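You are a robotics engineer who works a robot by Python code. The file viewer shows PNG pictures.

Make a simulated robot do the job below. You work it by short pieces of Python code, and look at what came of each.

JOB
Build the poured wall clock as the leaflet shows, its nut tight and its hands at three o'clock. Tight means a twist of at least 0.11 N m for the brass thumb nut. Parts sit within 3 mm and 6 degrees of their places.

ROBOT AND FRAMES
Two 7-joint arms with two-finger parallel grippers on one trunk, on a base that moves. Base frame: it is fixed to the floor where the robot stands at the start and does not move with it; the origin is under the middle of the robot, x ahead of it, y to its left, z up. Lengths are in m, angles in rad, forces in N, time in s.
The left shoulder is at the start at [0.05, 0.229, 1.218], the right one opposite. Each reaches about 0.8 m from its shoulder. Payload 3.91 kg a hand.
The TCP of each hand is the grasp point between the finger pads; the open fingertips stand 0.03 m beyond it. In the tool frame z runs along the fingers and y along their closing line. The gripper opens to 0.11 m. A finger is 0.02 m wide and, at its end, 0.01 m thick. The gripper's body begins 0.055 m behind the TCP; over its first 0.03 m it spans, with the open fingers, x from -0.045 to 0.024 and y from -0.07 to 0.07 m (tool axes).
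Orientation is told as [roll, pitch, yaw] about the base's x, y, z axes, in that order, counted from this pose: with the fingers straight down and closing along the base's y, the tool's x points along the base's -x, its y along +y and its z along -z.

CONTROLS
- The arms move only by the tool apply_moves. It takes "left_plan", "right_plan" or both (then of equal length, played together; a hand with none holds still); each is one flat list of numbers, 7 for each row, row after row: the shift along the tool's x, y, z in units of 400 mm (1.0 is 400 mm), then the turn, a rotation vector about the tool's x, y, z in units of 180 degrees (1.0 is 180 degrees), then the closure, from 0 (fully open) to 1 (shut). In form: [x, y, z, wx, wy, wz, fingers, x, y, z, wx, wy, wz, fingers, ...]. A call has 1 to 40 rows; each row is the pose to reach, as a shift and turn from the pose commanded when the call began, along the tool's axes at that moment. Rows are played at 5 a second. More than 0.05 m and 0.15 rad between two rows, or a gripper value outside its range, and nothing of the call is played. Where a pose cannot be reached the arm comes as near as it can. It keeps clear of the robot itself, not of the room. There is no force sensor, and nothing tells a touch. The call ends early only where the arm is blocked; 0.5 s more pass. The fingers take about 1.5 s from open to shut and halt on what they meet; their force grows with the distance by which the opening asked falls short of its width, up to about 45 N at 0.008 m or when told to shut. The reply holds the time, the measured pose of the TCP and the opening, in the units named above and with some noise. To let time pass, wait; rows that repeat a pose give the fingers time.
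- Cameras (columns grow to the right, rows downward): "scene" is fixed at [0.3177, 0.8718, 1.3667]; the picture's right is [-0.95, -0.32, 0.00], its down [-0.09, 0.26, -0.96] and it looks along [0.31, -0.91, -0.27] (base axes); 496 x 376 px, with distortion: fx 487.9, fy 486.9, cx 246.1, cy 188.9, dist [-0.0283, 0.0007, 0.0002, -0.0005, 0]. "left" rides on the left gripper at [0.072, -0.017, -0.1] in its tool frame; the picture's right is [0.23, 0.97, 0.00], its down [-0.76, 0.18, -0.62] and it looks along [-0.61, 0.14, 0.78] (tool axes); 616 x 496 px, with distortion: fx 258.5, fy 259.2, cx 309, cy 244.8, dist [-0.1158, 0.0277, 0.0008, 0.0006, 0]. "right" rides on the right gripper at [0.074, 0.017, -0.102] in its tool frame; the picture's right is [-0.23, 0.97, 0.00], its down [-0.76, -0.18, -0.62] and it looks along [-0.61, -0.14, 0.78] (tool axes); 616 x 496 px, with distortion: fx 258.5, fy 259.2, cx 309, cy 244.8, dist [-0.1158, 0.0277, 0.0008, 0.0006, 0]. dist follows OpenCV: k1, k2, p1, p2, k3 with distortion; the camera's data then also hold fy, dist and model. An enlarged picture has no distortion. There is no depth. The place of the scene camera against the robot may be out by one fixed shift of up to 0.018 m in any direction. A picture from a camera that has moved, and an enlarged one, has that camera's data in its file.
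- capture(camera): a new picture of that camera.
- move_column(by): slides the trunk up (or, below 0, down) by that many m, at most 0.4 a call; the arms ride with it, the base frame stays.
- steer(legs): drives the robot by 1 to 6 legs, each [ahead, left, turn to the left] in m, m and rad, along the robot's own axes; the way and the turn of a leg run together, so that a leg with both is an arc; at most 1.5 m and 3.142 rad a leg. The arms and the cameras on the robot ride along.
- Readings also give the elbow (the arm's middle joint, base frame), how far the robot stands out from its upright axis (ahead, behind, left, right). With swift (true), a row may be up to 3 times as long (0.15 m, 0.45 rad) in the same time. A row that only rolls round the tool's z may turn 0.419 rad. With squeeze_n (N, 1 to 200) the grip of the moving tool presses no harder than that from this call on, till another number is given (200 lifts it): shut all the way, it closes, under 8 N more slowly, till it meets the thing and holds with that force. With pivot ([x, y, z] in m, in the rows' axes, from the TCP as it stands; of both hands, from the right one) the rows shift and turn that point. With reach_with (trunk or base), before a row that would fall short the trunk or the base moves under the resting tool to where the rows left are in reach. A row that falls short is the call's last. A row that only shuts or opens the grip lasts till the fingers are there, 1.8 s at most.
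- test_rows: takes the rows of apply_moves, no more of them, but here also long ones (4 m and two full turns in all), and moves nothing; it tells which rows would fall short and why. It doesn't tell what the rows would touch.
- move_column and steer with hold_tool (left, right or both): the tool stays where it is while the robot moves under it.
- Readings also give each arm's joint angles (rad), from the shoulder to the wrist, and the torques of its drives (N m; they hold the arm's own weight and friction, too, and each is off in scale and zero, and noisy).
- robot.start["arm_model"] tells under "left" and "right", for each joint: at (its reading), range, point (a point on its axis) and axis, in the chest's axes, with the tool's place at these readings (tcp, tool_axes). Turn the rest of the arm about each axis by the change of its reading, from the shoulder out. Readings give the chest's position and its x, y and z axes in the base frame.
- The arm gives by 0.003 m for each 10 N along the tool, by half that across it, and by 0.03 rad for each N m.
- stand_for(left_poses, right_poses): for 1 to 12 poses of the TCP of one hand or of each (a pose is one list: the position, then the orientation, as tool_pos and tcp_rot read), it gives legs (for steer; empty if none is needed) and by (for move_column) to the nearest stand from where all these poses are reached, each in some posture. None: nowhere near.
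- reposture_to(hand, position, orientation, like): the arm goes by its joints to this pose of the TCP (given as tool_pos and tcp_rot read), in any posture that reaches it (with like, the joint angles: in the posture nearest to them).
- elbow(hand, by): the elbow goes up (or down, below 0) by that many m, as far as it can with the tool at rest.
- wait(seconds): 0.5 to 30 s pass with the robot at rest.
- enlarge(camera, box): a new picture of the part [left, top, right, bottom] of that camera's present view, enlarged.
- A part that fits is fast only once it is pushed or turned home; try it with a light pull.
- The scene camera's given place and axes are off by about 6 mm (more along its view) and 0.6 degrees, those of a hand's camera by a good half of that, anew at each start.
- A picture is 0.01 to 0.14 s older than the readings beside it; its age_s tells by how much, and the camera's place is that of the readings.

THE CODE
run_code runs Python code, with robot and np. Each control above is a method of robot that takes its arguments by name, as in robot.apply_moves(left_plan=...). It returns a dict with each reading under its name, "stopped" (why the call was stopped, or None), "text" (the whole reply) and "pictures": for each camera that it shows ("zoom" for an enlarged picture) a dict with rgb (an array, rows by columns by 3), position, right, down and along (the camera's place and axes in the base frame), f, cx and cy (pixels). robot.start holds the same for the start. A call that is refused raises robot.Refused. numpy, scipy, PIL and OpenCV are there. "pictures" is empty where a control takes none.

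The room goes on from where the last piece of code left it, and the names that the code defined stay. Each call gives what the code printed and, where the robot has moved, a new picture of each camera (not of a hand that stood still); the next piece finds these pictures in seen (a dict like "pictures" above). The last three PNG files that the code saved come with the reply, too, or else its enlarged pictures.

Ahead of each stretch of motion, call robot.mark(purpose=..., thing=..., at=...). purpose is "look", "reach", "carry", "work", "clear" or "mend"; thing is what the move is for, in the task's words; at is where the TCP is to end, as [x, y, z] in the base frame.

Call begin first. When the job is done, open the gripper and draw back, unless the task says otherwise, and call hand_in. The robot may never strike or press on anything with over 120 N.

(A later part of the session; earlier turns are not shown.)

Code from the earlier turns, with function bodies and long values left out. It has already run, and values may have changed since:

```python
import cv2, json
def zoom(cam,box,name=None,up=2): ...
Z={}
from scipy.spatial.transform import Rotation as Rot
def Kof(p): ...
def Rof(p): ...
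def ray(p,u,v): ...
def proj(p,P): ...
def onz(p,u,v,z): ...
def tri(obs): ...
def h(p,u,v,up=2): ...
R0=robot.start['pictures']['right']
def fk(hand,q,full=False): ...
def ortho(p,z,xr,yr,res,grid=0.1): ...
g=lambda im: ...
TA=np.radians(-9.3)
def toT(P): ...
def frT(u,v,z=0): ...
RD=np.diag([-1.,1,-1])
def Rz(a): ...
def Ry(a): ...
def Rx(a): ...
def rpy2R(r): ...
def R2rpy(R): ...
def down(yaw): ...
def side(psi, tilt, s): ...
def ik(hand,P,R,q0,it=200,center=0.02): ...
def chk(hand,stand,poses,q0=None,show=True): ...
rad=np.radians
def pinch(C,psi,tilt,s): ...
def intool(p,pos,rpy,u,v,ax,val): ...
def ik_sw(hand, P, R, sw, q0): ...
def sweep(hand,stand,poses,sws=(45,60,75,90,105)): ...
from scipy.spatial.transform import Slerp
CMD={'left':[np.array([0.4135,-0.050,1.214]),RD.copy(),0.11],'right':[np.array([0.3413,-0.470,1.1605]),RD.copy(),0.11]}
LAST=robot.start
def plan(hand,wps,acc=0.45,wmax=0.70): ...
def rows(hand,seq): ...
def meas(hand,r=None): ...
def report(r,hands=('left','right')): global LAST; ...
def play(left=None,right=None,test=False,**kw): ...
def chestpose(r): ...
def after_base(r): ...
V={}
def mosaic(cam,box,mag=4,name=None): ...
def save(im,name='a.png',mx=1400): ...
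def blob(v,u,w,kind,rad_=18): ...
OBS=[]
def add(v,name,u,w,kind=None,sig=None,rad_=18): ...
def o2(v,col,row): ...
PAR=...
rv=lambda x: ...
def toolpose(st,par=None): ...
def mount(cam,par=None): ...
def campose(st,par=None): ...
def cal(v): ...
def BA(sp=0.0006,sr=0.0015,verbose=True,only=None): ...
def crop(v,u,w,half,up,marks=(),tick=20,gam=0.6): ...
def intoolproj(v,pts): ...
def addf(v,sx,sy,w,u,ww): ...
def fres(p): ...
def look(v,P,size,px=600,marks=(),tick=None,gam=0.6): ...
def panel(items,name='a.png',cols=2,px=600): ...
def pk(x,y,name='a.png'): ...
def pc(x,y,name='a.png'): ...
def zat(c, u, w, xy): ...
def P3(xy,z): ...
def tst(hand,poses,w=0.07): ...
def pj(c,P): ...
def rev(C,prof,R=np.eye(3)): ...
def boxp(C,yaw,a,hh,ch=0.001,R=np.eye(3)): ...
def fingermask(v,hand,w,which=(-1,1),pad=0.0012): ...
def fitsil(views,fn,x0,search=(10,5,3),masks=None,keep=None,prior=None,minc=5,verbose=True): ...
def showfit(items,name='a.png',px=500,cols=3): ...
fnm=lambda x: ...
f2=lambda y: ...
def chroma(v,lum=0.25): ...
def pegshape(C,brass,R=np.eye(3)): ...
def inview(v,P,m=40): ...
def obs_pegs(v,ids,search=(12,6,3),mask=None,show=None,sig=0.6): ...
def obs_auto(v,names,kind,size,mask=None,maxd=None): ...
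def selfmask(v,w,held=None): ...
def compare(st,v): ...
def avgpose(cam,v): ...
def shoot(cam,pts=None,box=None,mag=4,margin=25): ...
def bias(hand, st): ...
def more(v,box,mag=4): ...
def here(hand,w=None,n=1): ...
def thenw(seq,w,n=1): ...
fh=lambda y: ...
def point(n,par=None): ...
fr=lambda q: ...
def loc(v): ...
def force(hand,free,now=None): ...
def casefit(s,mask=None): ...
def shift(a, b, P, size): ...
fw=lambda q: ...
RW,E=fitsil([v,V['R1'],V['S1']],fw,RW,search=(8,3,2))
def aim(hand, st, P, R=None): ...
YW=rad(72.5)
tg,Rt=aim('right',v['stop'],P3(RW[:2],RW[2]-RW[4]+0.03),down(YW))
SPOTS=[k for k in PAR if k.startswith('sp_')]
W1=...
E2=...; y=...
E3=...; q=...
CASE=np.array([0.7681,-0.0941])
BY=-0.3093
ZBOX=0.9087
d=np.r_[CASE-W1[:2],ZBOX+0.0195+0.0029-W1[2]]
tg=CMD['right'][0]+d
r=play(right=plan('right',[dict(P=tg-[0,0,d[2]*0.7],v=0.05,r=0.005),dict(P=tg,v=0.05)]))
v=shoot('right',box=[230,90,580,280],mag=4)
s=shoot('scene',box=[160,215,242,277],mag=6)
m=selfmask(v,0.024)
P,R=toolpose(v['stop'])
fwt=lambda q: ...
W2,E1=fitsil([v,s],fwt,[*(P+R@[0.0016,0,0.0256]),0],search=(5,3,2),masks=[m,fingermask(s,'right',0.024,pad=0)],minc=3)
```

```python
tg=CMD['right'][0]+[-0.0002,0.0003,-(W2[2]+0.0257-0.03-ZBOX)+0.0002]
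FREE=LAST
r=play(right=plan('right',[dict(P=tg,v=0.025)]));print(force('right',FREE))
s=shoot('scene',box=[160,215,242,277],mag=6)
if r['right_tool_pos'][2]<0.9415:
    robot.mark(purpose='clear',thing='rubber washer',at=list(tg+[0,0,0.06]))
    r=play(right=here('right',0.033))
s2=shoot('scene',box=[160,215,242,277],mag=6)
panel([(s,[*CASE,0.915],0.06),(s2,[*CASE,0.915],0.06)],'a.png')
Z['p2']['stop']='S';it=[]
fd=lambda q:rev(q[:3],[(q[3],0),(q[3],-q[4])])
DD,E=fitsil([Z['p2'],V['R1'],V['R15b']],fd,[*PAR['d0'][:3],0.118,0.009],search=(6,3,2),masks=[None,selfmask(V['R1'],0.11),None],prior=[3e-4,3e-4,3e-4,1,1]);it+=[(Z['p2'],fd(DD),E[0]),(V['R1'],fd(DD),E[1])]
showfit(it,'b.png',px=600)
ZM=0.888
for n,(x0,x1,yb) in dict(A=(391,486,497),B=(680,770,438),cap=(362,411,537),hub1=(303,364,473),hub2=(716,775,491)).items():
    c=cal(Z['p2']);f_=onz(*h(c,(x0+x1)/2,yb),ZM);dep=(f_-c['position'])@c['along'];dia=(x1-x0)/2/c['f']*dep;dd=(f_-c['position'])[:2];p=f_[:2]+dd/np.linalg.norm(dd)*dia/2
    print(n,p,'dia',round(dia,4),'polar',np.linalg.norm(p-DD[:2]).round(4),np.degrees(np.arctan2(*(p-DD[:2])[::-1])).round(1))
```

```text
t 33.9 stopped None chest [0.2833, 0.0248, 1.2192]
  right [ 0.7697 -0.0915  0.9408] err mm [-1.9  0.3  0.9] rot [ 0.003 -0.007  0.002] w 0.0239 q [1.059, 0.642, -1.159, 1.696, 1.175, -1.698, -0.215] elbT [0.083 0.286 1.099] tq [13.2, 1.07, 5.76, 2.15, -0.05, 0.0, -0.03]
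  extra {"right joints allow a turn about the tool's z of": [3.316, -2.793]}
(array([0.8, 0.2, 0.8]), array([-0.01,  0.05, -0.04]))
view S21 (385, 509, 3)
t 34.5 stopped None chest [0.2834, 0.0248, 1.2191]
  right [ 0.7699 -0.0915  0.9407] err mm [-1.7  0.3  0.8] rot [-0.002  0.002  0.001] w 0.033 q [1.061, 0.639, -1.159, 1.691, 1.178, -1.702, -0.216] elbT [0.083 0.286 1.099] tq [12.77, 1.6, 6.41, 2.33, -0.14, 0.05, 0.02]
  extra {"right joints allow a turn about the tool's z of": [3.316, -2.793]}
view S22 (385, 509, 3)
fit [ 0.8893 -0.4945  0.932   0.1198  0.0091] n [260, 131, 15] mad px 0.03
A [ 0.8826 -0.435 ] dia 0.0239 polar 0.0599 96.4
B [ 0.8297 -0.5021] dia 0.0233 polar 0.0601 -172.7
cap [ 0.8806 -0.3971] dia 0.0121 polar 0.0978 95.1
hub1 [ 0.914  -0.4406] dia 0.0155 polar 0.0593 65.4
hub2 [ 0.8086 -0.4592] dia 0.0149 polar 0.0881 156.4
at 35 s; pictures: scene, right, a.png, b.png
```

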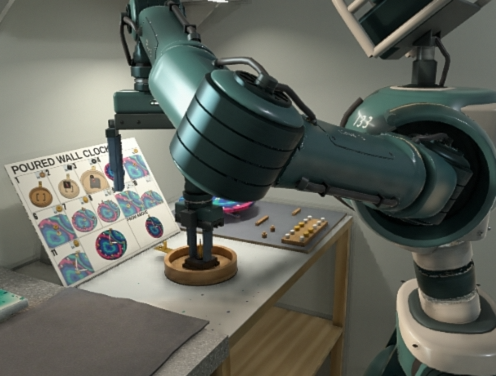

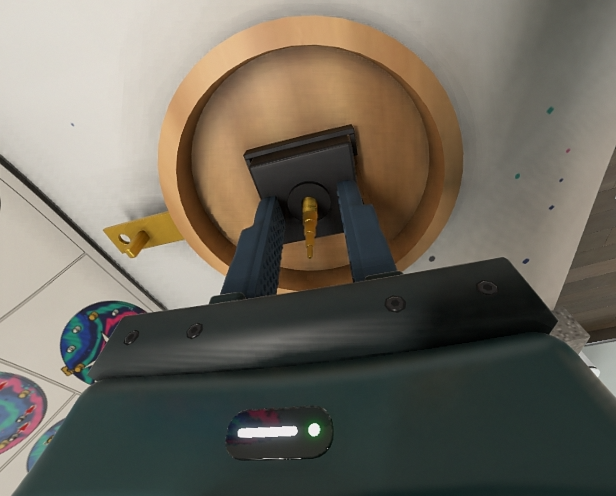

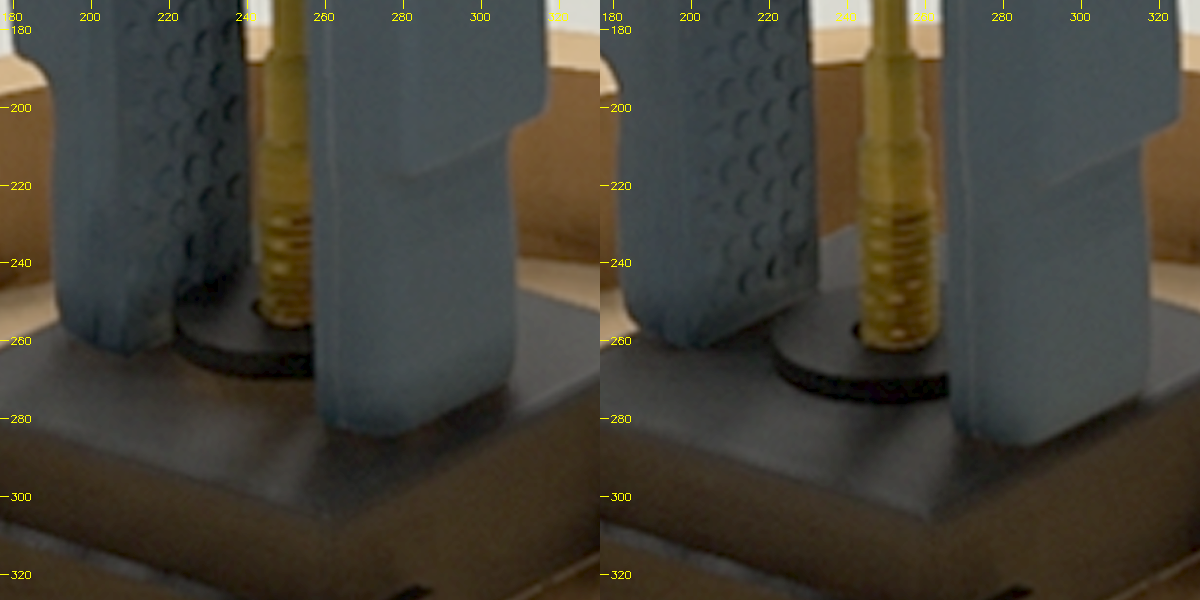

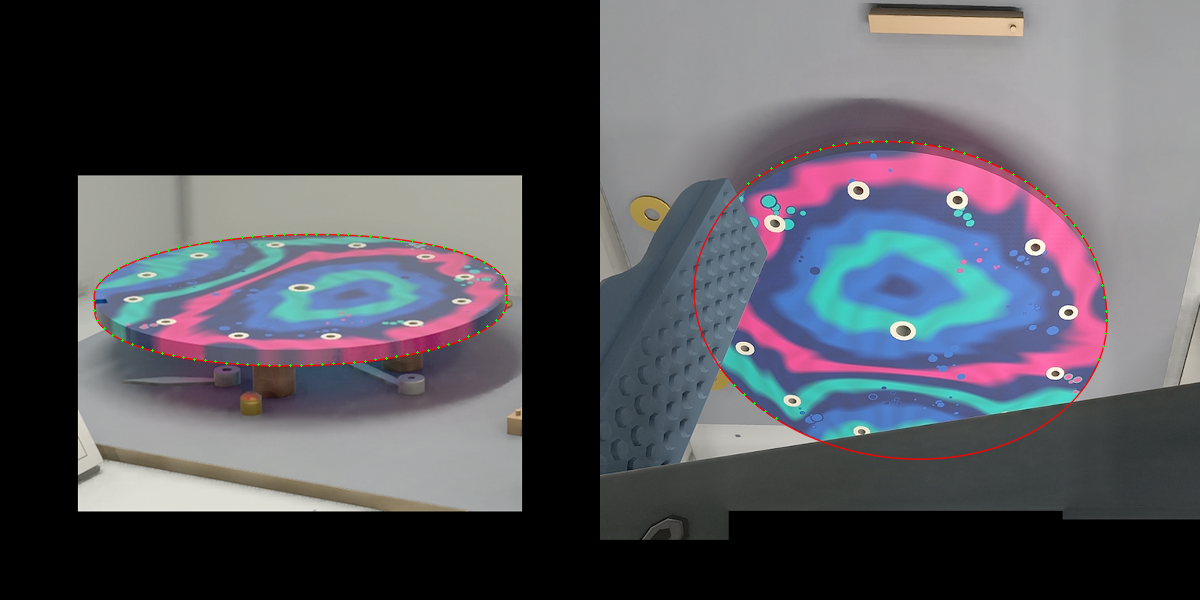

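```python
for k in('s4','p1','p3'): Z[k]['stop']='S'
a=tri([h(cal(Z['s4']),706,408),(cal(V['L2']),487,90)]);print('counter corner',toT(a[0]),a[1])
b_=tri([h(cal(Z['s4']),537,280),(cal(V['L2']),553,203),h(cal(Z['h7']),445,510)]);print('cloth corner',toT(b_[0]),b_[1])
print('counter edge',toT(onz(cal(V['L2']),578,165,a[0][2])),toT(onz(cal(V['L2']),1040,553,a[0][2])),'cloth edge',[toT(onz(cal(V['L2']),*p,a[0][2]+0.004)) for p in[(700,305),(840,428),(950,492)]])
cb=cal(V['R5b'])
fwa=lambda q:rev(q[:3],[(q[3],0),(q[3],-q[4])])
w0=onz(cb,566,392,0.89);WB,E=fitsil([V['R5b'],Z['h2']],fwa,[*w0,0.0125,0.002],search=(6,3,2));print('washer T',toT(WB[:3]));it=[(V['R5b'],fwa(WB),E[0]),(Z['h2'],fwa(WB),E[1])]
n0=onz(cb,372,936,0.899);fnut=lambda q:rev([q[0],q[1],0.888+q[3]],[(q[2],0),(q[2],-q[3])])
NB,E=fitsil([V['R5b']],fnut,[*n0[:2],0.014,0.011],search=(10,5,2),keep=lambda j,p,n:n[:,0]<0.4);print('nut T',toT(NB[:2]));it.append((V['R5b'],fnut(NB),E[0]))
showfit(it,'a.png')
print('mat corner',toT(onz(cb,125,963,0.888)),'mat edge',toT(onz(cb,414,5,0.888)),'table corner',toT(onz(cb,53,1057,0.879)),'table edge',toT(onz(cb,386,5,0.879)),toT(onz(cb,490,1200,0.879)))
c=cal(V['R1']);print('bar',[toT(onz(c,*o2(V['R1'],*p),0.899)) for p in[(756,520),(886,540)]],'short bar',[toT(onz(c,*o2(V['R1'],*p),0.899)) for p in[(973,660),(1071,673)]])
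print('leaflet',[toT(onz(c,*o2(V['R1'],*p),0.879)) for p in[(594,208),(405,178)]])
for vv in(V['R1'],Z['h2']):
    fitsil([vv],lambda q:rev([q[0],q[1],0.932],[(q[2],0)]),[*DD[:2],0.0045],search=(2,1.5))
fitsil([V['R1']],lambda q:rev([q[0],q[1],0.932],[(q[2],0)]),[*point('d0_7')[:2],0.0023],search=(1.5,1.5))
panel([(V['R1'],point('d0_0'),0.025),(V['R1'],point('d0_7'),0.025),(Z['p2'],DD[:3]+0.117*np.array([np.cos(0.55),np.sin(0.55),0]),0.04)],'b.png',cols=3,px=500)
```

```text
counter corner [-0.0186  0.8121  0.9082] [0.0005 0.0005]
cloth corner [0.0304 0.7932 0.912 ] [0.0003 0.0004 0.0004]
counter edge [0.0284 0.8129 0.9082] [0.3598 0.8126 0.9082] cloth edge [array([0.1108, 0.8002, 0.9122]), array([0.2104, 0.7965, 0.9122]), array([0.2842, 0.8079, 0.9122])]
fit [ 0.8179 -0.6351  0.8897  0.0124  0.0014] n [260, 103] mad px 0.15
washer T [0.3393 0.0311 0.8897]
fit [ 0.9456 -0.6463  0.0127  0.0095] n [179] mad px 0.27
nut T [0.4672 0.0408 0.    ]
mat corner [0.5279 0.0096 0.888 ] mat edge [0.2971 0.006  0.888 ] table corner [ 0.5976 -0.0001  0.879 ] table edge [ 0.3086 -0.0009  0.879 ] [0.5994 0.0724 0.879 ]
bar [array([0.2201, 0.2441, 0.899 ]), array([0.2209, 0.1693, 0.899 ])] short bar [array([0.1615, 0.1096, 0.899 ]), array([0.1632, 0.0533, 0.899 ])]
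leaflet [array([0.397 , 0.3711, 0.879 ]), array([0.3962, 0.4859, 0.879 ])]
fit [ 0.8894 -0.4946  0.0044] n [38] mad px 0.01
fit [ 0.8893 -0.4945  0.0042] n [30] mad px 0.03
fit [ 0.7915 -0.4972  0.0025] n [27] mad px 0.09
at 35 s; pictures: a.png, b.png
```

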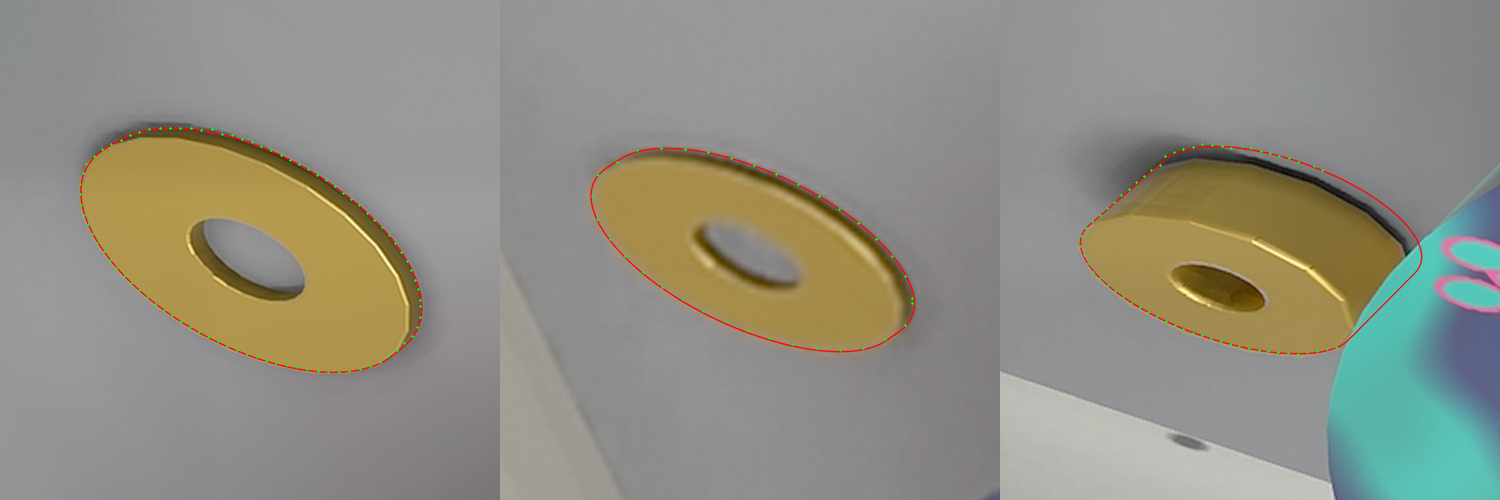

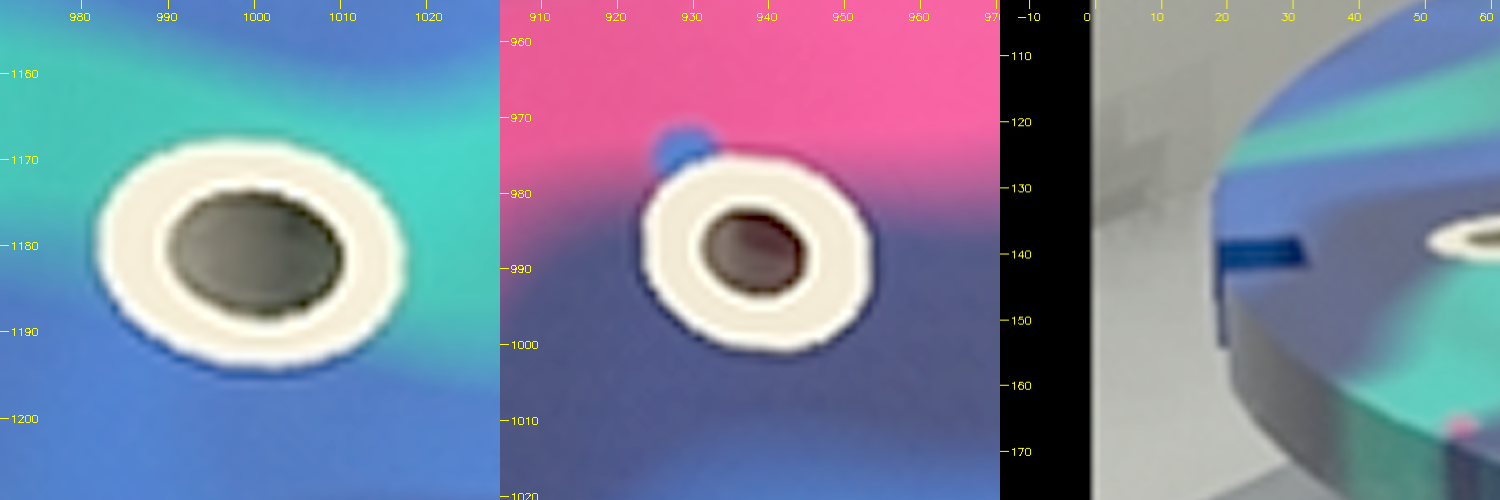

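```python
DCEN=np.array([0.8893,-0.4945,0.9275]);DYAW=PAR['d0'][3];DROT=BY-DYAW;print(np.degrees(DROT))
def pinch_pick(psi,th=rad(8)):
    e=np.array([np.cos(psi),np.sin(psi),0]);R=side(psi,th,-1);piv=DCEN+0.067*e
    return piv-R[:,2]*(0.067+0.123),R
def pinch_place(psi,th=rad(7.5),tt=rad(7)):
    e=np.array([np.cos(psi),np.sin(psi),0]);C=P3(CASE,0.916+0.085*np.sin(th))
    return C-side(psi,th,-1)[:,2]*0.123,side(psi,tt,-1)
for st in [(-0.31,0.46,-22,1.218),(-0.31,0.47,-27,1.218),(-0.31,0.44,-18,1.218)]:
  for ps in [-4,1]:
    print(st,ps);psi=TA+rad(ps);a=pinch_pick(psi);b_=pinch_place(psi+DROT)
    sweep('left',st,[('pick',*a),('place',*b_),('hover',b_[0]+[0,0,0.05],b_[1])],sws=(70,85,100,115,130))
```

```text
-49.26900118118795
(-0.31, 0.46, -22, 1.218) -4
  pick    70:0.15 85:0.20 100:0.23 115:0.23 130:0.20 [ 0.99 -0.17 -1.47  0.87 -0.47 -1.37  0.19] elb [0.03 0.49 1.05]
  place   70:0.03 85: --  100:0.28 115:0.40 130:0.52 [-0.63  0.32  0.58  2.04 -1.19  0.88  0.14] elb [-0.28  0.81  0.97]
  hover   70:0.08 85: --  100: --  115:0.35 130:0.50 [-0.65  0.36  0.66  2.17 -1.24  0.87  0.33] elb [-0.28  0.83  0.98]
(-0.31, 0.46, -22, 1.218) 1
  pick    70:0.03 85:0.07 100:0.09 115:0.09 130:0.07 [ 1.02 -0.31 -1.48  0.64 -0.44 -1.37  0.24] elb [0.01 0.46 1.07]
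  place   70:0.02 85: --  100:0.25 115:0.36 130:0.47 [-0.68  0.27  0.55  2.11 -1.24  0.77  0.16] elb [-0.3   0.8   0.98]
  hover   70:0.03 85: --  100: --  115:0.31 130:0.45 [-0.7   0.3   0.63  2.25 -1.32  0.77  0.37] elb [-0.3   0.82  0.98]
(-0.31, 0.47, -27, 1.218) -4
  pick    70:0.25 85:0.30 100:0.32 115:0.32 130:0.29 [ 1.1  -0.08 -1.67  0.95 -0.24 -1.47  0.3 ] elb [0.06 0.49 1.08]
  place   70: --  85: --  100:0.21 115:0.33 130: --  [-0.82  0.39  0.58  2.07 -0.97  0.72 -0.02] elb [-0.28  0.85  1.01]
  hover   70:0.10 85:0.06 100:0.03 115:0.29 130:0.45 [-0.7   0.25  0.76  2.21 -1.23  0.91  0.31] elb [-0.28  0.81  0.98]
(-0.31, 0.47, -27, 1.218) 1
  pick    70:0.14 85:0.18 100:0.19 115:0.19 130:0.17 [ 1.11 -0.21 -1.67  0.74 -0.2  -1.47  0.32] elb [0.04 0.46 1.08]
  place   70: --  85: --  100:0.18 115:0.30 130:0.43 [-0.72  0.15  0.65  2.14 -1.24  0.82  0.14] elb [-0.3   0.79  0.98]
  hover   70:0.05 85: --  100: --  115:0.25 130:0.41 [-0.74  0.18  0.73  2.28 -1.31  0.81  0.34] elb [-0.3   0.8   0.99]
(-0.31, 0.44, -18, 1.218) -4
  pick    70:0.13 85:0.18 100:0.20 115:0.21 130:0.19 [ 0.99 -0.19 -1.49  0.89 -0.47 -1.34  0.18] elb [0.02 0.49 1.05]
  place   70: --  85: --  100:0.15 115:0.46 130:0.58 [-0.58  0.4   0.53  1.99 -1.17  0.9   0.14] elb [-0.28  0.81  0.97]
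  hover   70:0.07 85: --  100:0.27 115:0.42 130:0.56 [-0.59  0.44  0.61  2.12 -1.21  0.88  0.33] elb [-0.28  0.82  0.98]
(-0.31, 0.44, -18, 1.218) 1
  pick    70:0.01 85:0.05 100:0.07 115:0.08 130:0.06 [ 1.01 -0.33 -1.5   0.68 -0.45 -1.36  0.23] elb [0.   0.45 1.07]
  place   70:0.09 85: --  100:0.31 115:0.41 130:0.52 [-0.63  0.35  0.51  2.07 -1.22  0.79  0.16] elb [-0.3   0.8   0.97]
  hover   70:0.03 85: --  100: --  115:0.37 130:0.51 [-0.65  0.39  0.59  2.2  -1.29  0.78  0.37] elb [-0.3   0.81  0.98]
at 35 s; pictures: none, as the robot has not moved
```

```python
def standpose(u,v,hd): return frT(u,v,LAST['chest position'][2]),Rz(TA+rad(hd))
def via_stand(st,P,R):
    c,A=chestpose(LAST);cB,AB=standpose(*st);D=A@AB.T;return c+D@(P-cB),D@R
def lean(yaw,pitch,roll=0): return Rz(yaw)@Ry(-pitch)@Rx(roll)@RD
SB=(-0.314,0.455,-24)
O1=(frT(0.135,0.37,1.24),lean(TA+rad(52),rad(14)))
PSI=TA+rad(-2);pP,pR=pinch_pick(PSI);PRE=(pP-0.05*np.array([np.cos(PSI),np.sin(PSI),0])+[0,0,0.09],pR)
t,M=mount('right');cam=dict(R0);cam.update(position=O1[0]+O1[1]@t,right=(O1[1]@M)[:,0],down=(O1[1]@M)[:,1],along=(O1[1]@M)[:,2])
im=np.ascontiguousarray(R0['rgb']).copy()
for C in(P3(CASE,0.93),DCEN):
    for uv in proj(cam,rev(C,[(0.12,0),(0.003,0)])): cv2.circle(im,(int(uv[0]),int(uv[1])),1,(255,0,0),-1)
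cv2.circle(im,tuple(proj(cam,P3(CASE+0.116*np.array([np.cos(BY),np.sin(BY)]),0.924)).astype(int)),3,(0,255,0),-1);save(im,'a.png')
sweep('right',(*SB,1.218),[('O1',*O1)],sws=(60,75,90,105,120));sweep('left',(*SB,1.218),[('pre',*PRE),('pick',pP,pR)],sws=(70,85,100,115,130))
oP,oR=via_stand(SB,*O1);lP,lR=via_stand(SB,*PRE);print(toT(oP),toT(lP))
P=CMD['right'][0]
sr_=plan('right',[dict(P=P3(P,1.03),r=0.03,v=0.12),dict(P=P3(P*0.8+oP*0.2,1.2),r=0.08,w=0.08,v=0.15),dict(P=oP,R=oR,w=0.11,v=0.15)])
sl_=plan('left',[dict(P=(CMD['left'][0]+lP)/2+[0.04,0.07,-0.03],R=Slerp([0,1],Rot.from_matrix([CMD['left'][1],lR]))(0.65).as_matrix(),r=0.08),dict(P=lP,R=lR,w=0.074)])
print(len(sr_),len(sl_));_=play(left=sl_,right=sr_,test=True)
```

```text
O1      60:0.40 75:0.41 90:0.35 105:0.20 120:0.05 [ 2.05  0.01 -1.55  1.22  2.03 -1.51 -0.07] elb [-0.1   0.13  1.36]
  pre     70:0.25 85:0.27 100:0.28 115:0.32 130:0.29 [ 1.08 -0.08 -1.43  1.27 -0.38 -1.69  0.  ] elb [0.06 0.49 1.08]
  pick    70:0.18 85:0.23 100:0.25 115:0.25 130:0.23 [ 1.1  -0.15 -1.68  0.87 -0.24 -1.45  0.3 ] elb [0.05 0.47 1.08]
[0.1057 0.816  1.24  ] [0.2844 0.7267 1.0439]
18 14
18 rows: every row is in reach
at 35 s; pictures: scene, a.png
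```

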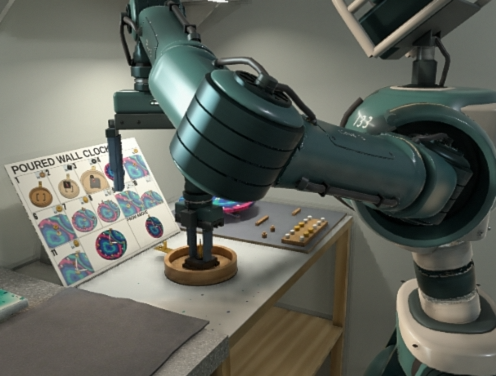

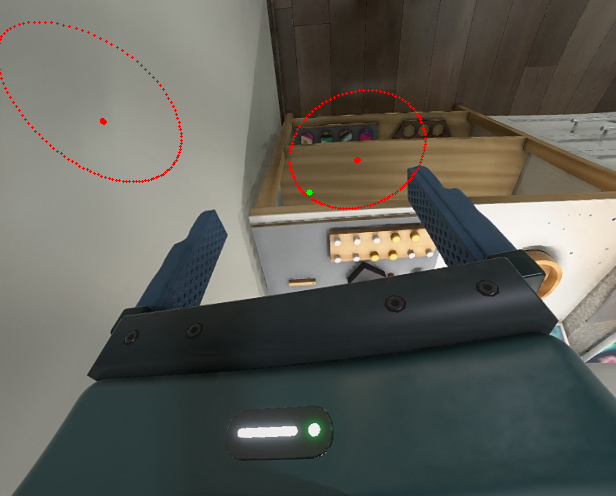

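```python
P=CMD['right'][0].copy()
sr_=plan('right',[dict(P=P3(P,1.03),r=0.03,v=0.12),dict(P=P3(P+[-0.04,0,0],1.25),r=0.07,w=0.08,v=0.14),dict(P=oP,R=oR,w=0.11,v=0.13)])
sl2=here('left',n=5)+sl_
print(len(sr_),len(sl2))
def simulate(left,right,every=2):
    c,A=chestpose(LAST);q={k:np.array(LAST[k+'_joint angles']) for k in('left','right')};N=max(len(left),len(right));out=[]
    for i in range(N):
        seg={}
        for k,sq in(('left',left),('right',right)):
            P,R,w=sq[min(i,len(sq)-1)];q[k],ep,er,pts=ik(k,A.T@(P-c),A.T@R,q[k],center=0.0);pts=pts@A.T+c
            sp=[(pts[1]+(pts[3]-pts[1])*t,0.06) for t in np.linspace(0,1,6)]+[(pts[3]+(pts[5]-pts[3])*t,0.066-0.02*t) for t in np.linspace(0,1,8)]
            sp+=[(P+R@np.array(o),r_) for o,r_ in[((0,0,-0.14),0.04),((0,0.03,-0.078),0.04),((0,-0.03,-0.078),0.04),((0.075,0.02*(1 if k=='right' else -1),-0.11),0.025)]+[((0,s*(w/2+0.006),z_),0.014) for s in(-1,1) for z_ in(-0.04,-0.01,0.02)]]
            seg[k]=sp
        out.append(round(min(np.linalg.norm(a-b)-ra-rb for a,ra in seg['left'] for b,rb in seg['right']),3))
    return out
cl=simulate(sl2,sr_);print(cl)
t_=play(left=sl2,right=sr_,test=True)
if 'every row' in t_['text'] and min(cl)>0.025:
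    robot.mark(purpose='reach',thing='dial (left hand level for its rim, right hand up to watch)',at=list(lP))
    r=play(left=sl2,right=sr_,squeeze_n=200)
```

```text
22 19
[np.float64(0.338), np.float64(0.338), np.float64(0.338), np.float64(0.338), np.float64(0.335), np.float64(0.325), np.float64(0.31), np.float64(0.285), np.float64(0.267), np.float64(0.24), np.float64(0.211), np.float64(0.181), np.float64(0.142), np.float64(0.084), np.float64(0.039), np.float64(0.031), np.float64(0.025), np.float64(0.012), np.float64(0.0), np.float64(-0.008), np.float64(-0.022), np.float64(-0.026)]
22 rows: every row is in reach
at 35 s; pictures: scene
```

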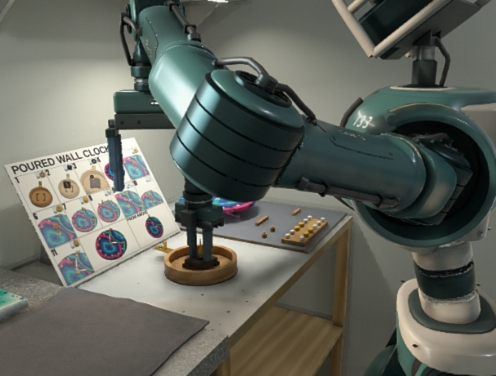

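```python
O1=(frT(0.19,0.30,1.26),lean(TA+rad(55),rad(18)))
sweep('right',(*SB,1.218),[('O1',*O1)],sws=(60,75,90,105,120))
oP,oR=via_stand(SB,*O1)
sr_=plan('right',[dict(P=P3(P,1.03),r=0.03,v=0.12),dict(P=P3(P+[-0.02,0,0],1.26),r=0.07,w=0.08,v=0.15),dict(P=oP,R=oR,w=0.11,v=0.11)])
cl=simulate(sl2,sr_);print(np.array(cl))
t_=play(left=sl2,right=sr_,test=True)
if 'every row' in t_['text'] and min(cl)>0.025:
    robot.mark(purpose='reach',thing='dial (left hand level for its rim, right hand up to watch)',at=list(lP))
    r=play(left=sl2,right=sr_,squeeze_n=200)
```

```text
O1      60:0.40 75:0.42 90:0.37 105:0.25 120:0.13 [ 2.05  0.02 -1.63  0.92  2.12 -1.53 -0.43] elb [-0.1   0.13  1.36]
[0.338 0.338 0.338 0.338 0.337 0.327 0.312 0.288 0.27  0.244 0.218 0.193 0.16  0.111 0.072 0.061 0.062 0.06  0.057 0.054 0.052 0.05  0.051]
23 rows: every row is in reach
t 39.6 stopped None chest [0.2847, 0.0245, 1.2206]
  left [0.8738 0.0608 1.0442] err mm [-2.3  0.6  0.3] rot [ 0.002 -0.001  0.002] w 0.074 q [1.527, -0.147, -2.032, 1.274, 0.319, -1.71, 0.476] elbT [-0.     0.849  1.197] tq [12.97, 0.03, 5.39, -1.06, -0.82, -0.43, 0.0]
  right [0.7964 0.1429 1.2597] err mm [-0.5 -1.5 -0.3] rot [ 0.005  0.001 -0.004] w 0.11 q [1.97, 0.033, -1.471, 0.941, 1.963, -1.595, -0.382] elbT [0.085 0.475 1.342] tq [14.96, 2.27, 5.17, -1.01, -0.06, 0.35, 0.03]
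  extra {"left joints allow a turn about the tool's z of": [3.665, -3.316], "right joints allow a turn about the tool's z of": [3.491, -2.618]}
at 40 s; pictures: scene, right, left
```

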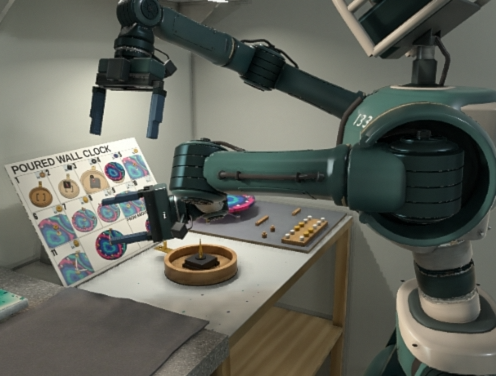

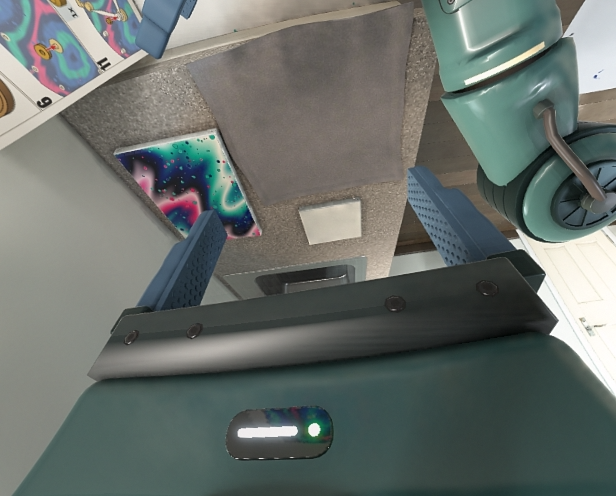

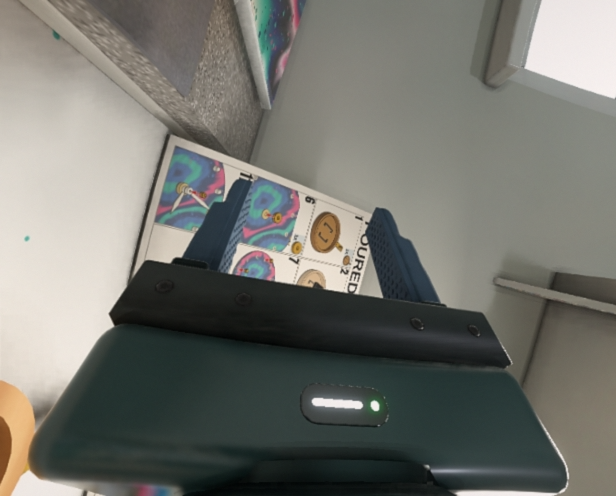

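```python
def standnow():
    c,A=chestpose(LAST);t=toT(c);return t[0],t[1],np.degrees(np.arctan2(A[1,0],A[0,0])-TA)
def legs_to(*stands):
    u,v_,hd=standnow();out=[]
    for U,Vv,H in stands:
        th=rad(H-hd);d=Rz(-rad((H+hd)/2))@[U-u,Vv-v_,0];k=1 if abs(th)<1e-3 else (th/2)/np.sin(th/2)
        out.append([round(float(d[0]*k),4),round(float(d[1]*k),4),round(float(th),4)]);u,v_,hd=U,Vv,H
    return out
lg=legs_to((-0.324,0.545,1.0),SB);print(standnow(),lg)
robot.mark(purpose='reach',thing='dial',at=list(PRE[0]))
r=robot.steer(legs=lg);after_base(r);print(standnow())
```

```text
(np.float64(-0.2934584382926218), np.float64(0.5959087891572462), np.float64(15.506048365865437)) [[-0.0376, -0.0461, -0.2532], [0.028, -0.0869, -0.4363]]
t 42.4 stopped None chest [0.238, -0.1079, 1.2205]
  left [ 0.7129 -0.4588  1.0432] err mm [-1.9  0.8 -0.6] rot [ 0.002 -0.002 -0.002] w 0.074 q [1.527, -0.147, -2.032, 1.276, 0.319, -1.71, 0.476] elbT [0.072 0.462 1.198] tq [13.17, -0.18, 5.56, -1.46, -0.84, -0.49, -0.01]
  right [ 0.7067 -0.3477  1.2609] err mm [-1.3 -3.4  1. ] rot [-0.001  0.003  0.   ] w 0.11 q [1.972, 0.03, -1.471, 0.935, 1.963, -1.602, -0.387] elbT [-0.103  0.119  1.346] tq [15.79, 1.95, 5.1, -1.11, 0.02, 0.3, 0.0]
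[0.2374, -0.1092, -0.59] T [-0.3181  0.4577  1.2205] -24.504509912718568 [0.628, 0.295, 0.295, 0.295] [[0.8323, -0.5544, 0.0], [0.5544, 0.8323, 0.0004], [-0.0003, -0.0003, 1.0]]
(np.float64(-0.3181482543347347), np.float64(0.45770219385945804), np.float64(-24.367821058639915))
at 42 s; pictures: scene, right, left
```

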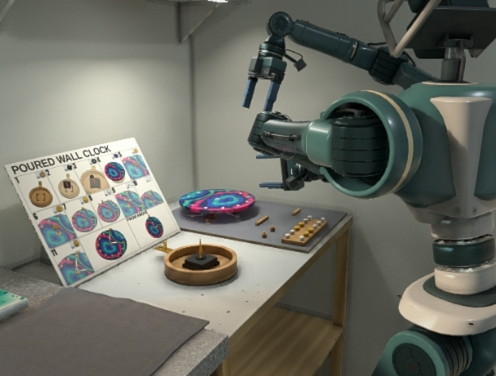

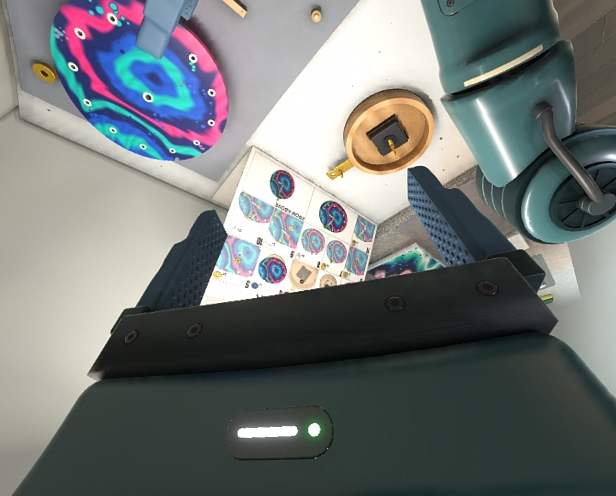

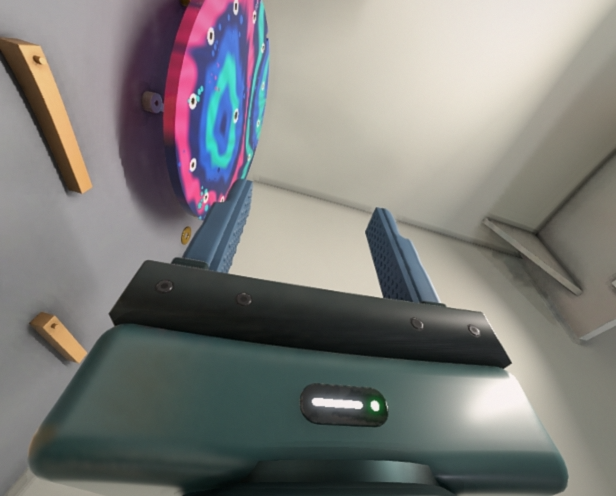

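```python
v=shoot('right',box=[20,0,260,175],mag=6);vc=more(v,[300,60,480,200],6);l=shoot('left',box=[130,0,290,250],mag=4)
RINGS=['d0_%d'%i for i in range(13)]
print(obs_auto(v,RINGS,'ring',0.012),obs_auto(vc,SPOTS,'spot',0.006),obs_auto(l,RINGS,'ring',0.013))
BA(sp=0.0009,sr=0.0013);compare(v['stop'],v);compare(l['stop'],l);RO=v;ROc=vc
nP=DCEN+0.117*np.array([np.cos(DYAW),np.sin(DYAW),0])+[0,0,0.0045]
panel([(v,nP,0.035),(vc,P3(CASE,0.92),0.10),(vc,P3(CASE+0.116*np.array([np.cos(BY),np.sin(BY)]),0.92),0.05),(l,[0.80,-0.47,0.91],0.12)],'a.png')
pP,pR=pinch_pick(PSI);qP,qR=pinch_place(PSI+DROT);e=np.array([np.cos(PSI),np.sin(PSI),0])
_=tst('left',[(pP-0.045*e+[0,0,0.005],pR),(pP,pR),(pP+[0,0,0.05],pR),((pP+qP)/2+[0,0,0.06],side(PSI+DROT/2,rad(7.5),-1)),(qP+[0,0,0.05],qR),(qP,qR)],w=0.01)
```

```text
view R23 (1258, 1706, 3)
view L24 (1144, 790, 3)
['d0_0', 'd0_1', 'd0_2', 'd0_3', 'd0_4', 'd0_5', 'd0_6', 'd0_8', 'd0_9', 'd0_10', 'd0_11', 'd0_12'] ['sp_a', 'sp_h', 'sp_i', 'sp_o', 'sp_t'] ['d0_0', 'd0_1', 'd0_2', 'd0_3', 'd0_5', 'd0_6', 'd0_7', 'd0_8', 'd0_9', 'd0_11', 'd0_12']
m_left [ 6.8 -3.6 -6.8 -0.4 -5.5  1.5] +- [0.3 0.2 0.5 0.9 1.  0.9]
m_right [-1.6 -0.   2.   3.4 -3.   0.6] +- [0.3 0.2 0.5 0.6 0.7 0.8]
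m_scene [ 6.5  1.4 -5.7 -8.4 -8.4  0.4] +- [1.  1.1 0.8 0.3 0.4 0.8]
zt [879.1] +- [0.6]
d0 [ 889.5 -494.4  932.1  551.4] +- [0.5 0.4 0.5 0.8]
dr [97.8] +- [0.1]
rack [ 574.9 -301.3  911.2 -146.3   34.    40. ] +- [0.4 0.3 0.5 0.8 0.  0.1]
pad [ 9.8  0.6 29.9] +- [0.1 0.2 0.3]
br [ 766.6  -93.7  898.  -304.2   62.1] +- [0.4 0.3 0.6 2.2 0.1]
L0 n 34 rms sig 0.50 mm 0.12 [-0.3  0.5  0.5  0.  -0.1  0.3]
L2 n 12 rms sig 0.16 mm 0.03 [-0.2 -0.1 -0.2 -0.2  0.1  0.6]
L24 n 11 rms sig 2.43 mm 0.43 [-1.2 -0.7 -0.  -0.3  0.8 -0. ]
R0 n 11 rms sig 0.30 mm 0.06 [ 0.2  0.4 -0.6  0.1 -0.   0. ]
R1 n 34 rms sig 0.79 mm 0.15 [-0.4 -0.3  0.1  0.5  0.3  0. ]
R11 n 4 rms sig 0.11 mm 0.01 [ 0.1 -0.8 -0.1 -0.2 -0.   0.1]
R15 n 7 rms sig 0.93 mm 0.08 [ 0.6 -0.4  0.3 -1.1  0.7 -0.9]
R17 n 8 rms sig 0.20 mm 0.02 [ 0.1  0.2  0.1  0.1  0.2 -0.1]
R19 n 6 rms sig 0.11 mm 0.01 [ 0.1 -0.3  0.  -0.   0.2 -0.1]
R23 n 17 rms sig 0.64 mm 0.09 [-0.4 -0.2 -0.2 -0.1 -1.1 -0.4]
R3 n 15 rms sig 1.02 mm 0.11 [ 0.5  0.2  0.   0.5 -1.2  0.4]
R5 n 13 rms sig 0.74 mm 0.08 [ 0.3  0.4  0.1  0.2 -0.1 -0.4]
R6 n 7 rms sig 0.41 mm 0.05 [ 0.3  0.6  0.2 -0.6 -0.2  1.1]
R8 n 5 rms sig 0.07 mm 0.01 [ 0.1  0.3 -0.   0.1 -0.1 -0. ]
S n 45 rms sig 0.47 mm 0.09 [0. 0. 0. 0. 0. 0.]
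bad [('L24', 'd0_5', [-1.9, 10.9])]
R23 reading  [0.4 0.2 0.2] [0.1 1.1 0.4]
R23 cmd      [ 1.8  3.  -1.4] [ 1.2 -1.   0.5]
R23 cam      [-0.  -0.1 -0.1] [-0.8  1.5  0.6]
R23 fk       [0.6 1.  1.1] [ 0.5 -0.4 -0.4]
L24 reading  [1.2 0.7 0. ] [ 0.3 -0.8  0. ]
L24 cmd      [ 2.2 -0.3  0.4] [-1.3  1.   0.7]
L24 cam      [ 2.2  1.1 -0.3] [-0.9 -0.5  1.1]
L24 fk       [1.1 0.3 0.7] [ 0.8 -0.9 -0.2]
every row is in reach
at 42 s; pictures: scene, a.png
```

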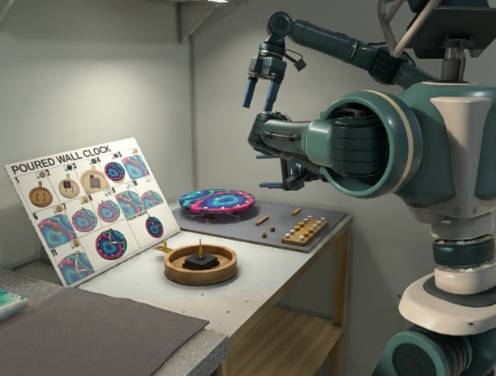

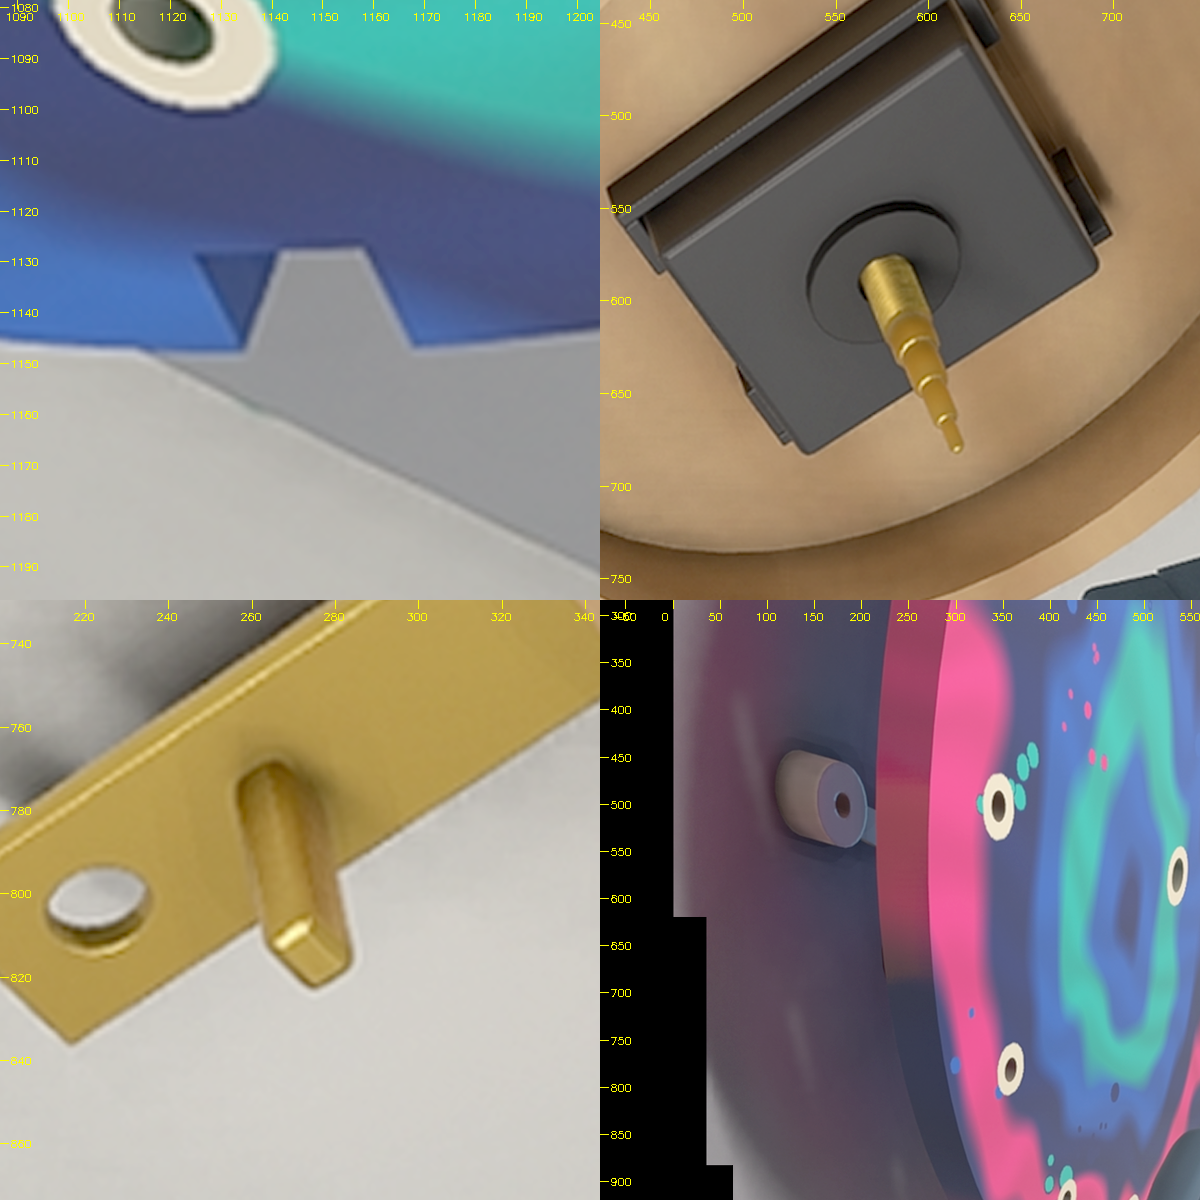

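```python
OBS[:]=[o for o in OBS if o[:2]!=('L24','d0_5')];BA(sp=0.0009,sr=0.0013,verbose=False)
d0=PAR['d0'];DCEN=d0[:3]-[0,0,0.0045];DYAW=d0[3]
for p in[(194,254),(364,247),(246,352),(414,348)]: print('notch',1000*Rz(-DYAW)@(onz(*pc(*p),d0[2])-d0[:3]))
s=shoot('scene',box=[160,215,242,277],mag=6)
q,E=fitsil([vc,s,V['R17']],lambda q:rev([q[0],q[1],0.912],[(0.0039,0),(0.0039,0.013)]),CASE,search=(4,2),keep=lambda j,p,n:(n[:,1]<0.3) if j!=1 else (n[:,1]>-0.2))
def pinshape(q): return np.array([[sx*(q[3]/2-a),sy*(q[4]/2-b),z_] for sx in(-1,1) for sy in(-1,1) for a,b,z_ in[(0.0007,0,-0.0007),(0,0.0007,-0.0007),(0.0007,0.0007,0),(0.0007,0,-0.0205),(0,0.0007,-0.0205)]])@Rz(BY).T+q[:3]
PIN,E=fitsil([vc,s,V['R17']],pinshape,[*(CASE+0.1158*np.array([np.cos(BY),np.sin(BY)])),0.9245,0.0045,0.0075],search=(4,2),keep=lambda j,p,n:(n[:,1]>-0.3) if j!=1 else (n[:,1]<0.3))
CASE=q.copy();print('pin polar',np.linalg.norm(PIN[:2]-CASE),np.degrees(np.arctan2(*(PIN[:2]-CASE)[::-1])));BY=np.arctan2(*(PIN[:2]-CASE)[::-1]);DROT=BY-DYAW
showfit([(vv,pinshape(PIN),e_) for vv,e_ in zip([vc,s,V['R17']],E)],'a.png')
pP,pR=pinch_pick(PSI);e=np.array([np.cos(PSI),np.sin(PSI),0])
tg,Rt=aim('left',l['stop'],pP-0.042*e+[0,0,0.003],pR)
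robot.mark(purpose='reach',thing='dial',at=list(pP))
r=play(left=plan('left',[dict(P=tg-0.004*e+[0,0,0.02],R=Rt,r=0.015,v=0.1),dict(P=tg,v=0.05)]))
```

```text
notch [113.0344  -4.6354   0.    ]
notch [112.8659   4.9858   0.    ]
notch [119.7671  -4.5654  -0.    ]
notch [119.8042   4.9784   0.    ]
view S25 (385, 509, 3)
fit [ 0.7684 -0.0939] n [47, 58, 94] mad px 0.69
fit [ 0.8798 -0.1283  0.9238  0.0049  0.0071] n [73, 75, 85] mad px 0.40
pin polar 0.11663553187112244 -17.134241801660632
t 44.3 stopped None chest [0.2382, -0.1077, 1.2206]
  left [ 0.7311 -0.4629  0.9555] err mm [-0.4 -0.3 -2.1] rot [ 0.002 -0.003  0.002] w 0.074 q [1.302, -0.204, -2.075, 1.0, 0.173, -1.583, 0.522] elbT [0.049 0.455 1.13 ] tq [12.82, -1.97, 4.59, -1.28, -0.93, -0.42, 0.04]
  extra {"left joints allow a turn about the tool's z of": [3.665, -2.967]}
at 44 s; pictures: scene, left, a.png
```

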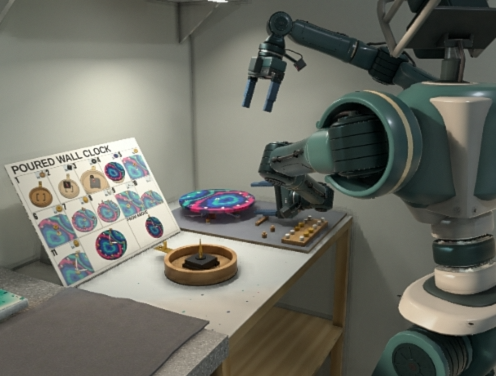

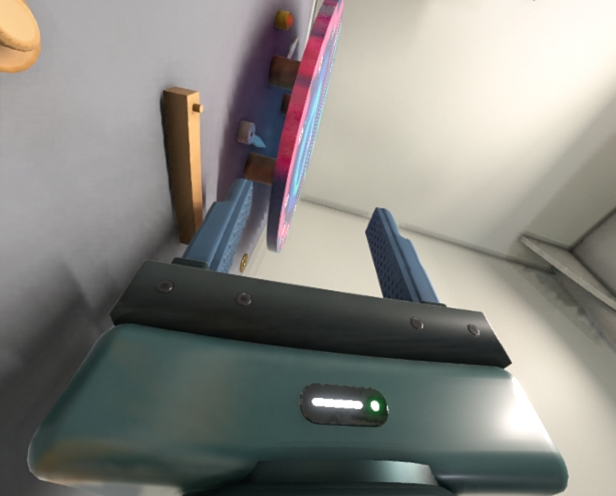

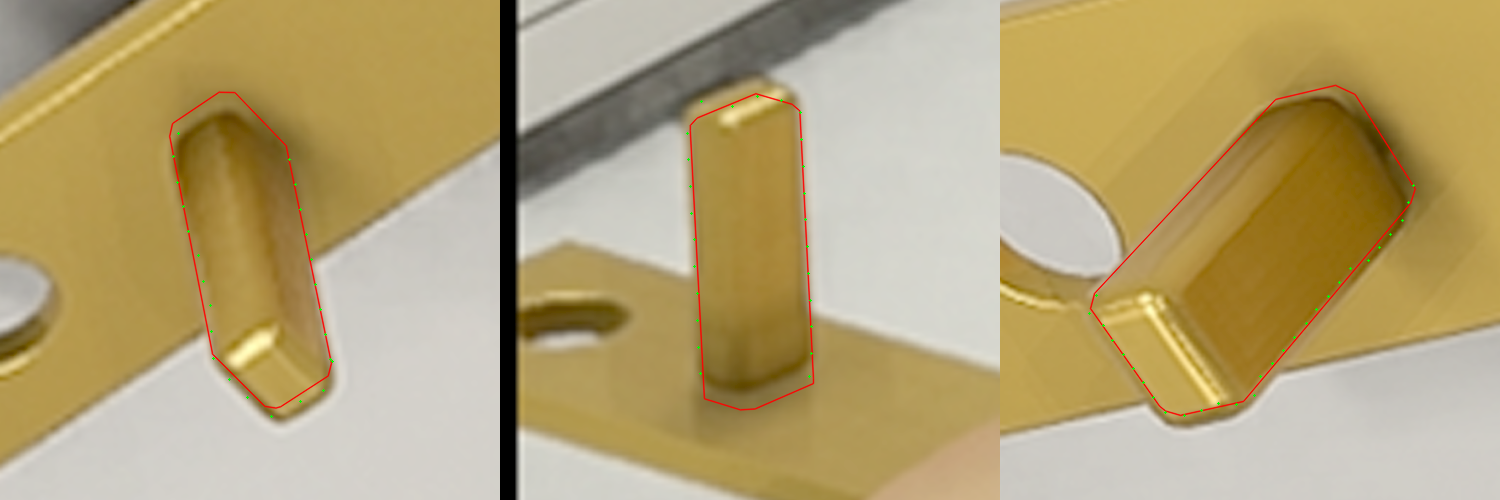

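```python
l=shoot('left',box=[140,0,360,290],mag=4);s=shoot('scene',box=[235,170,317,232],mag=6)
P,R=toolpose(l['stop']);print('TCP',P,'wanted',pP-0.042*e+[0,0,0.003])
q,E=fitsil([l],lambda q:rev([DCEN[0]+q[0]*-e[1],DCEN[1]+q[0]*e[0],q[1]],[(0.1198,0),(0.1198,-0.009)]),[0,0.932],search=(10,4,2),masks=[selfmask(l,0.074)])
im=crop(l,l['rgb'].shape[1]/2,l['rgb'].shape[0]/2,(l['rgb'].shape[1]//2,l['rgb'].shape[0]//2),1,[E[0][::4]],tick=0);save(np.rot90(im,1).copy(),'a.png')
save(cv2.resize(g(s['rgb']),None,fx=2,fy=2,interpolation=cv2.INTER_CUBIC),'b.png')
```

```text
view L26 (1309, 1050, 3)
view S27 (384, 508, 3)
TCP [ 0.7312 -0.4626  0.9566] wanted [ 0.7295 -0.4624  0.9571]
fit [-0.0001  0.9322] n [249] mad px 0.27
at 44 s; pictures: a.png, b.png
```

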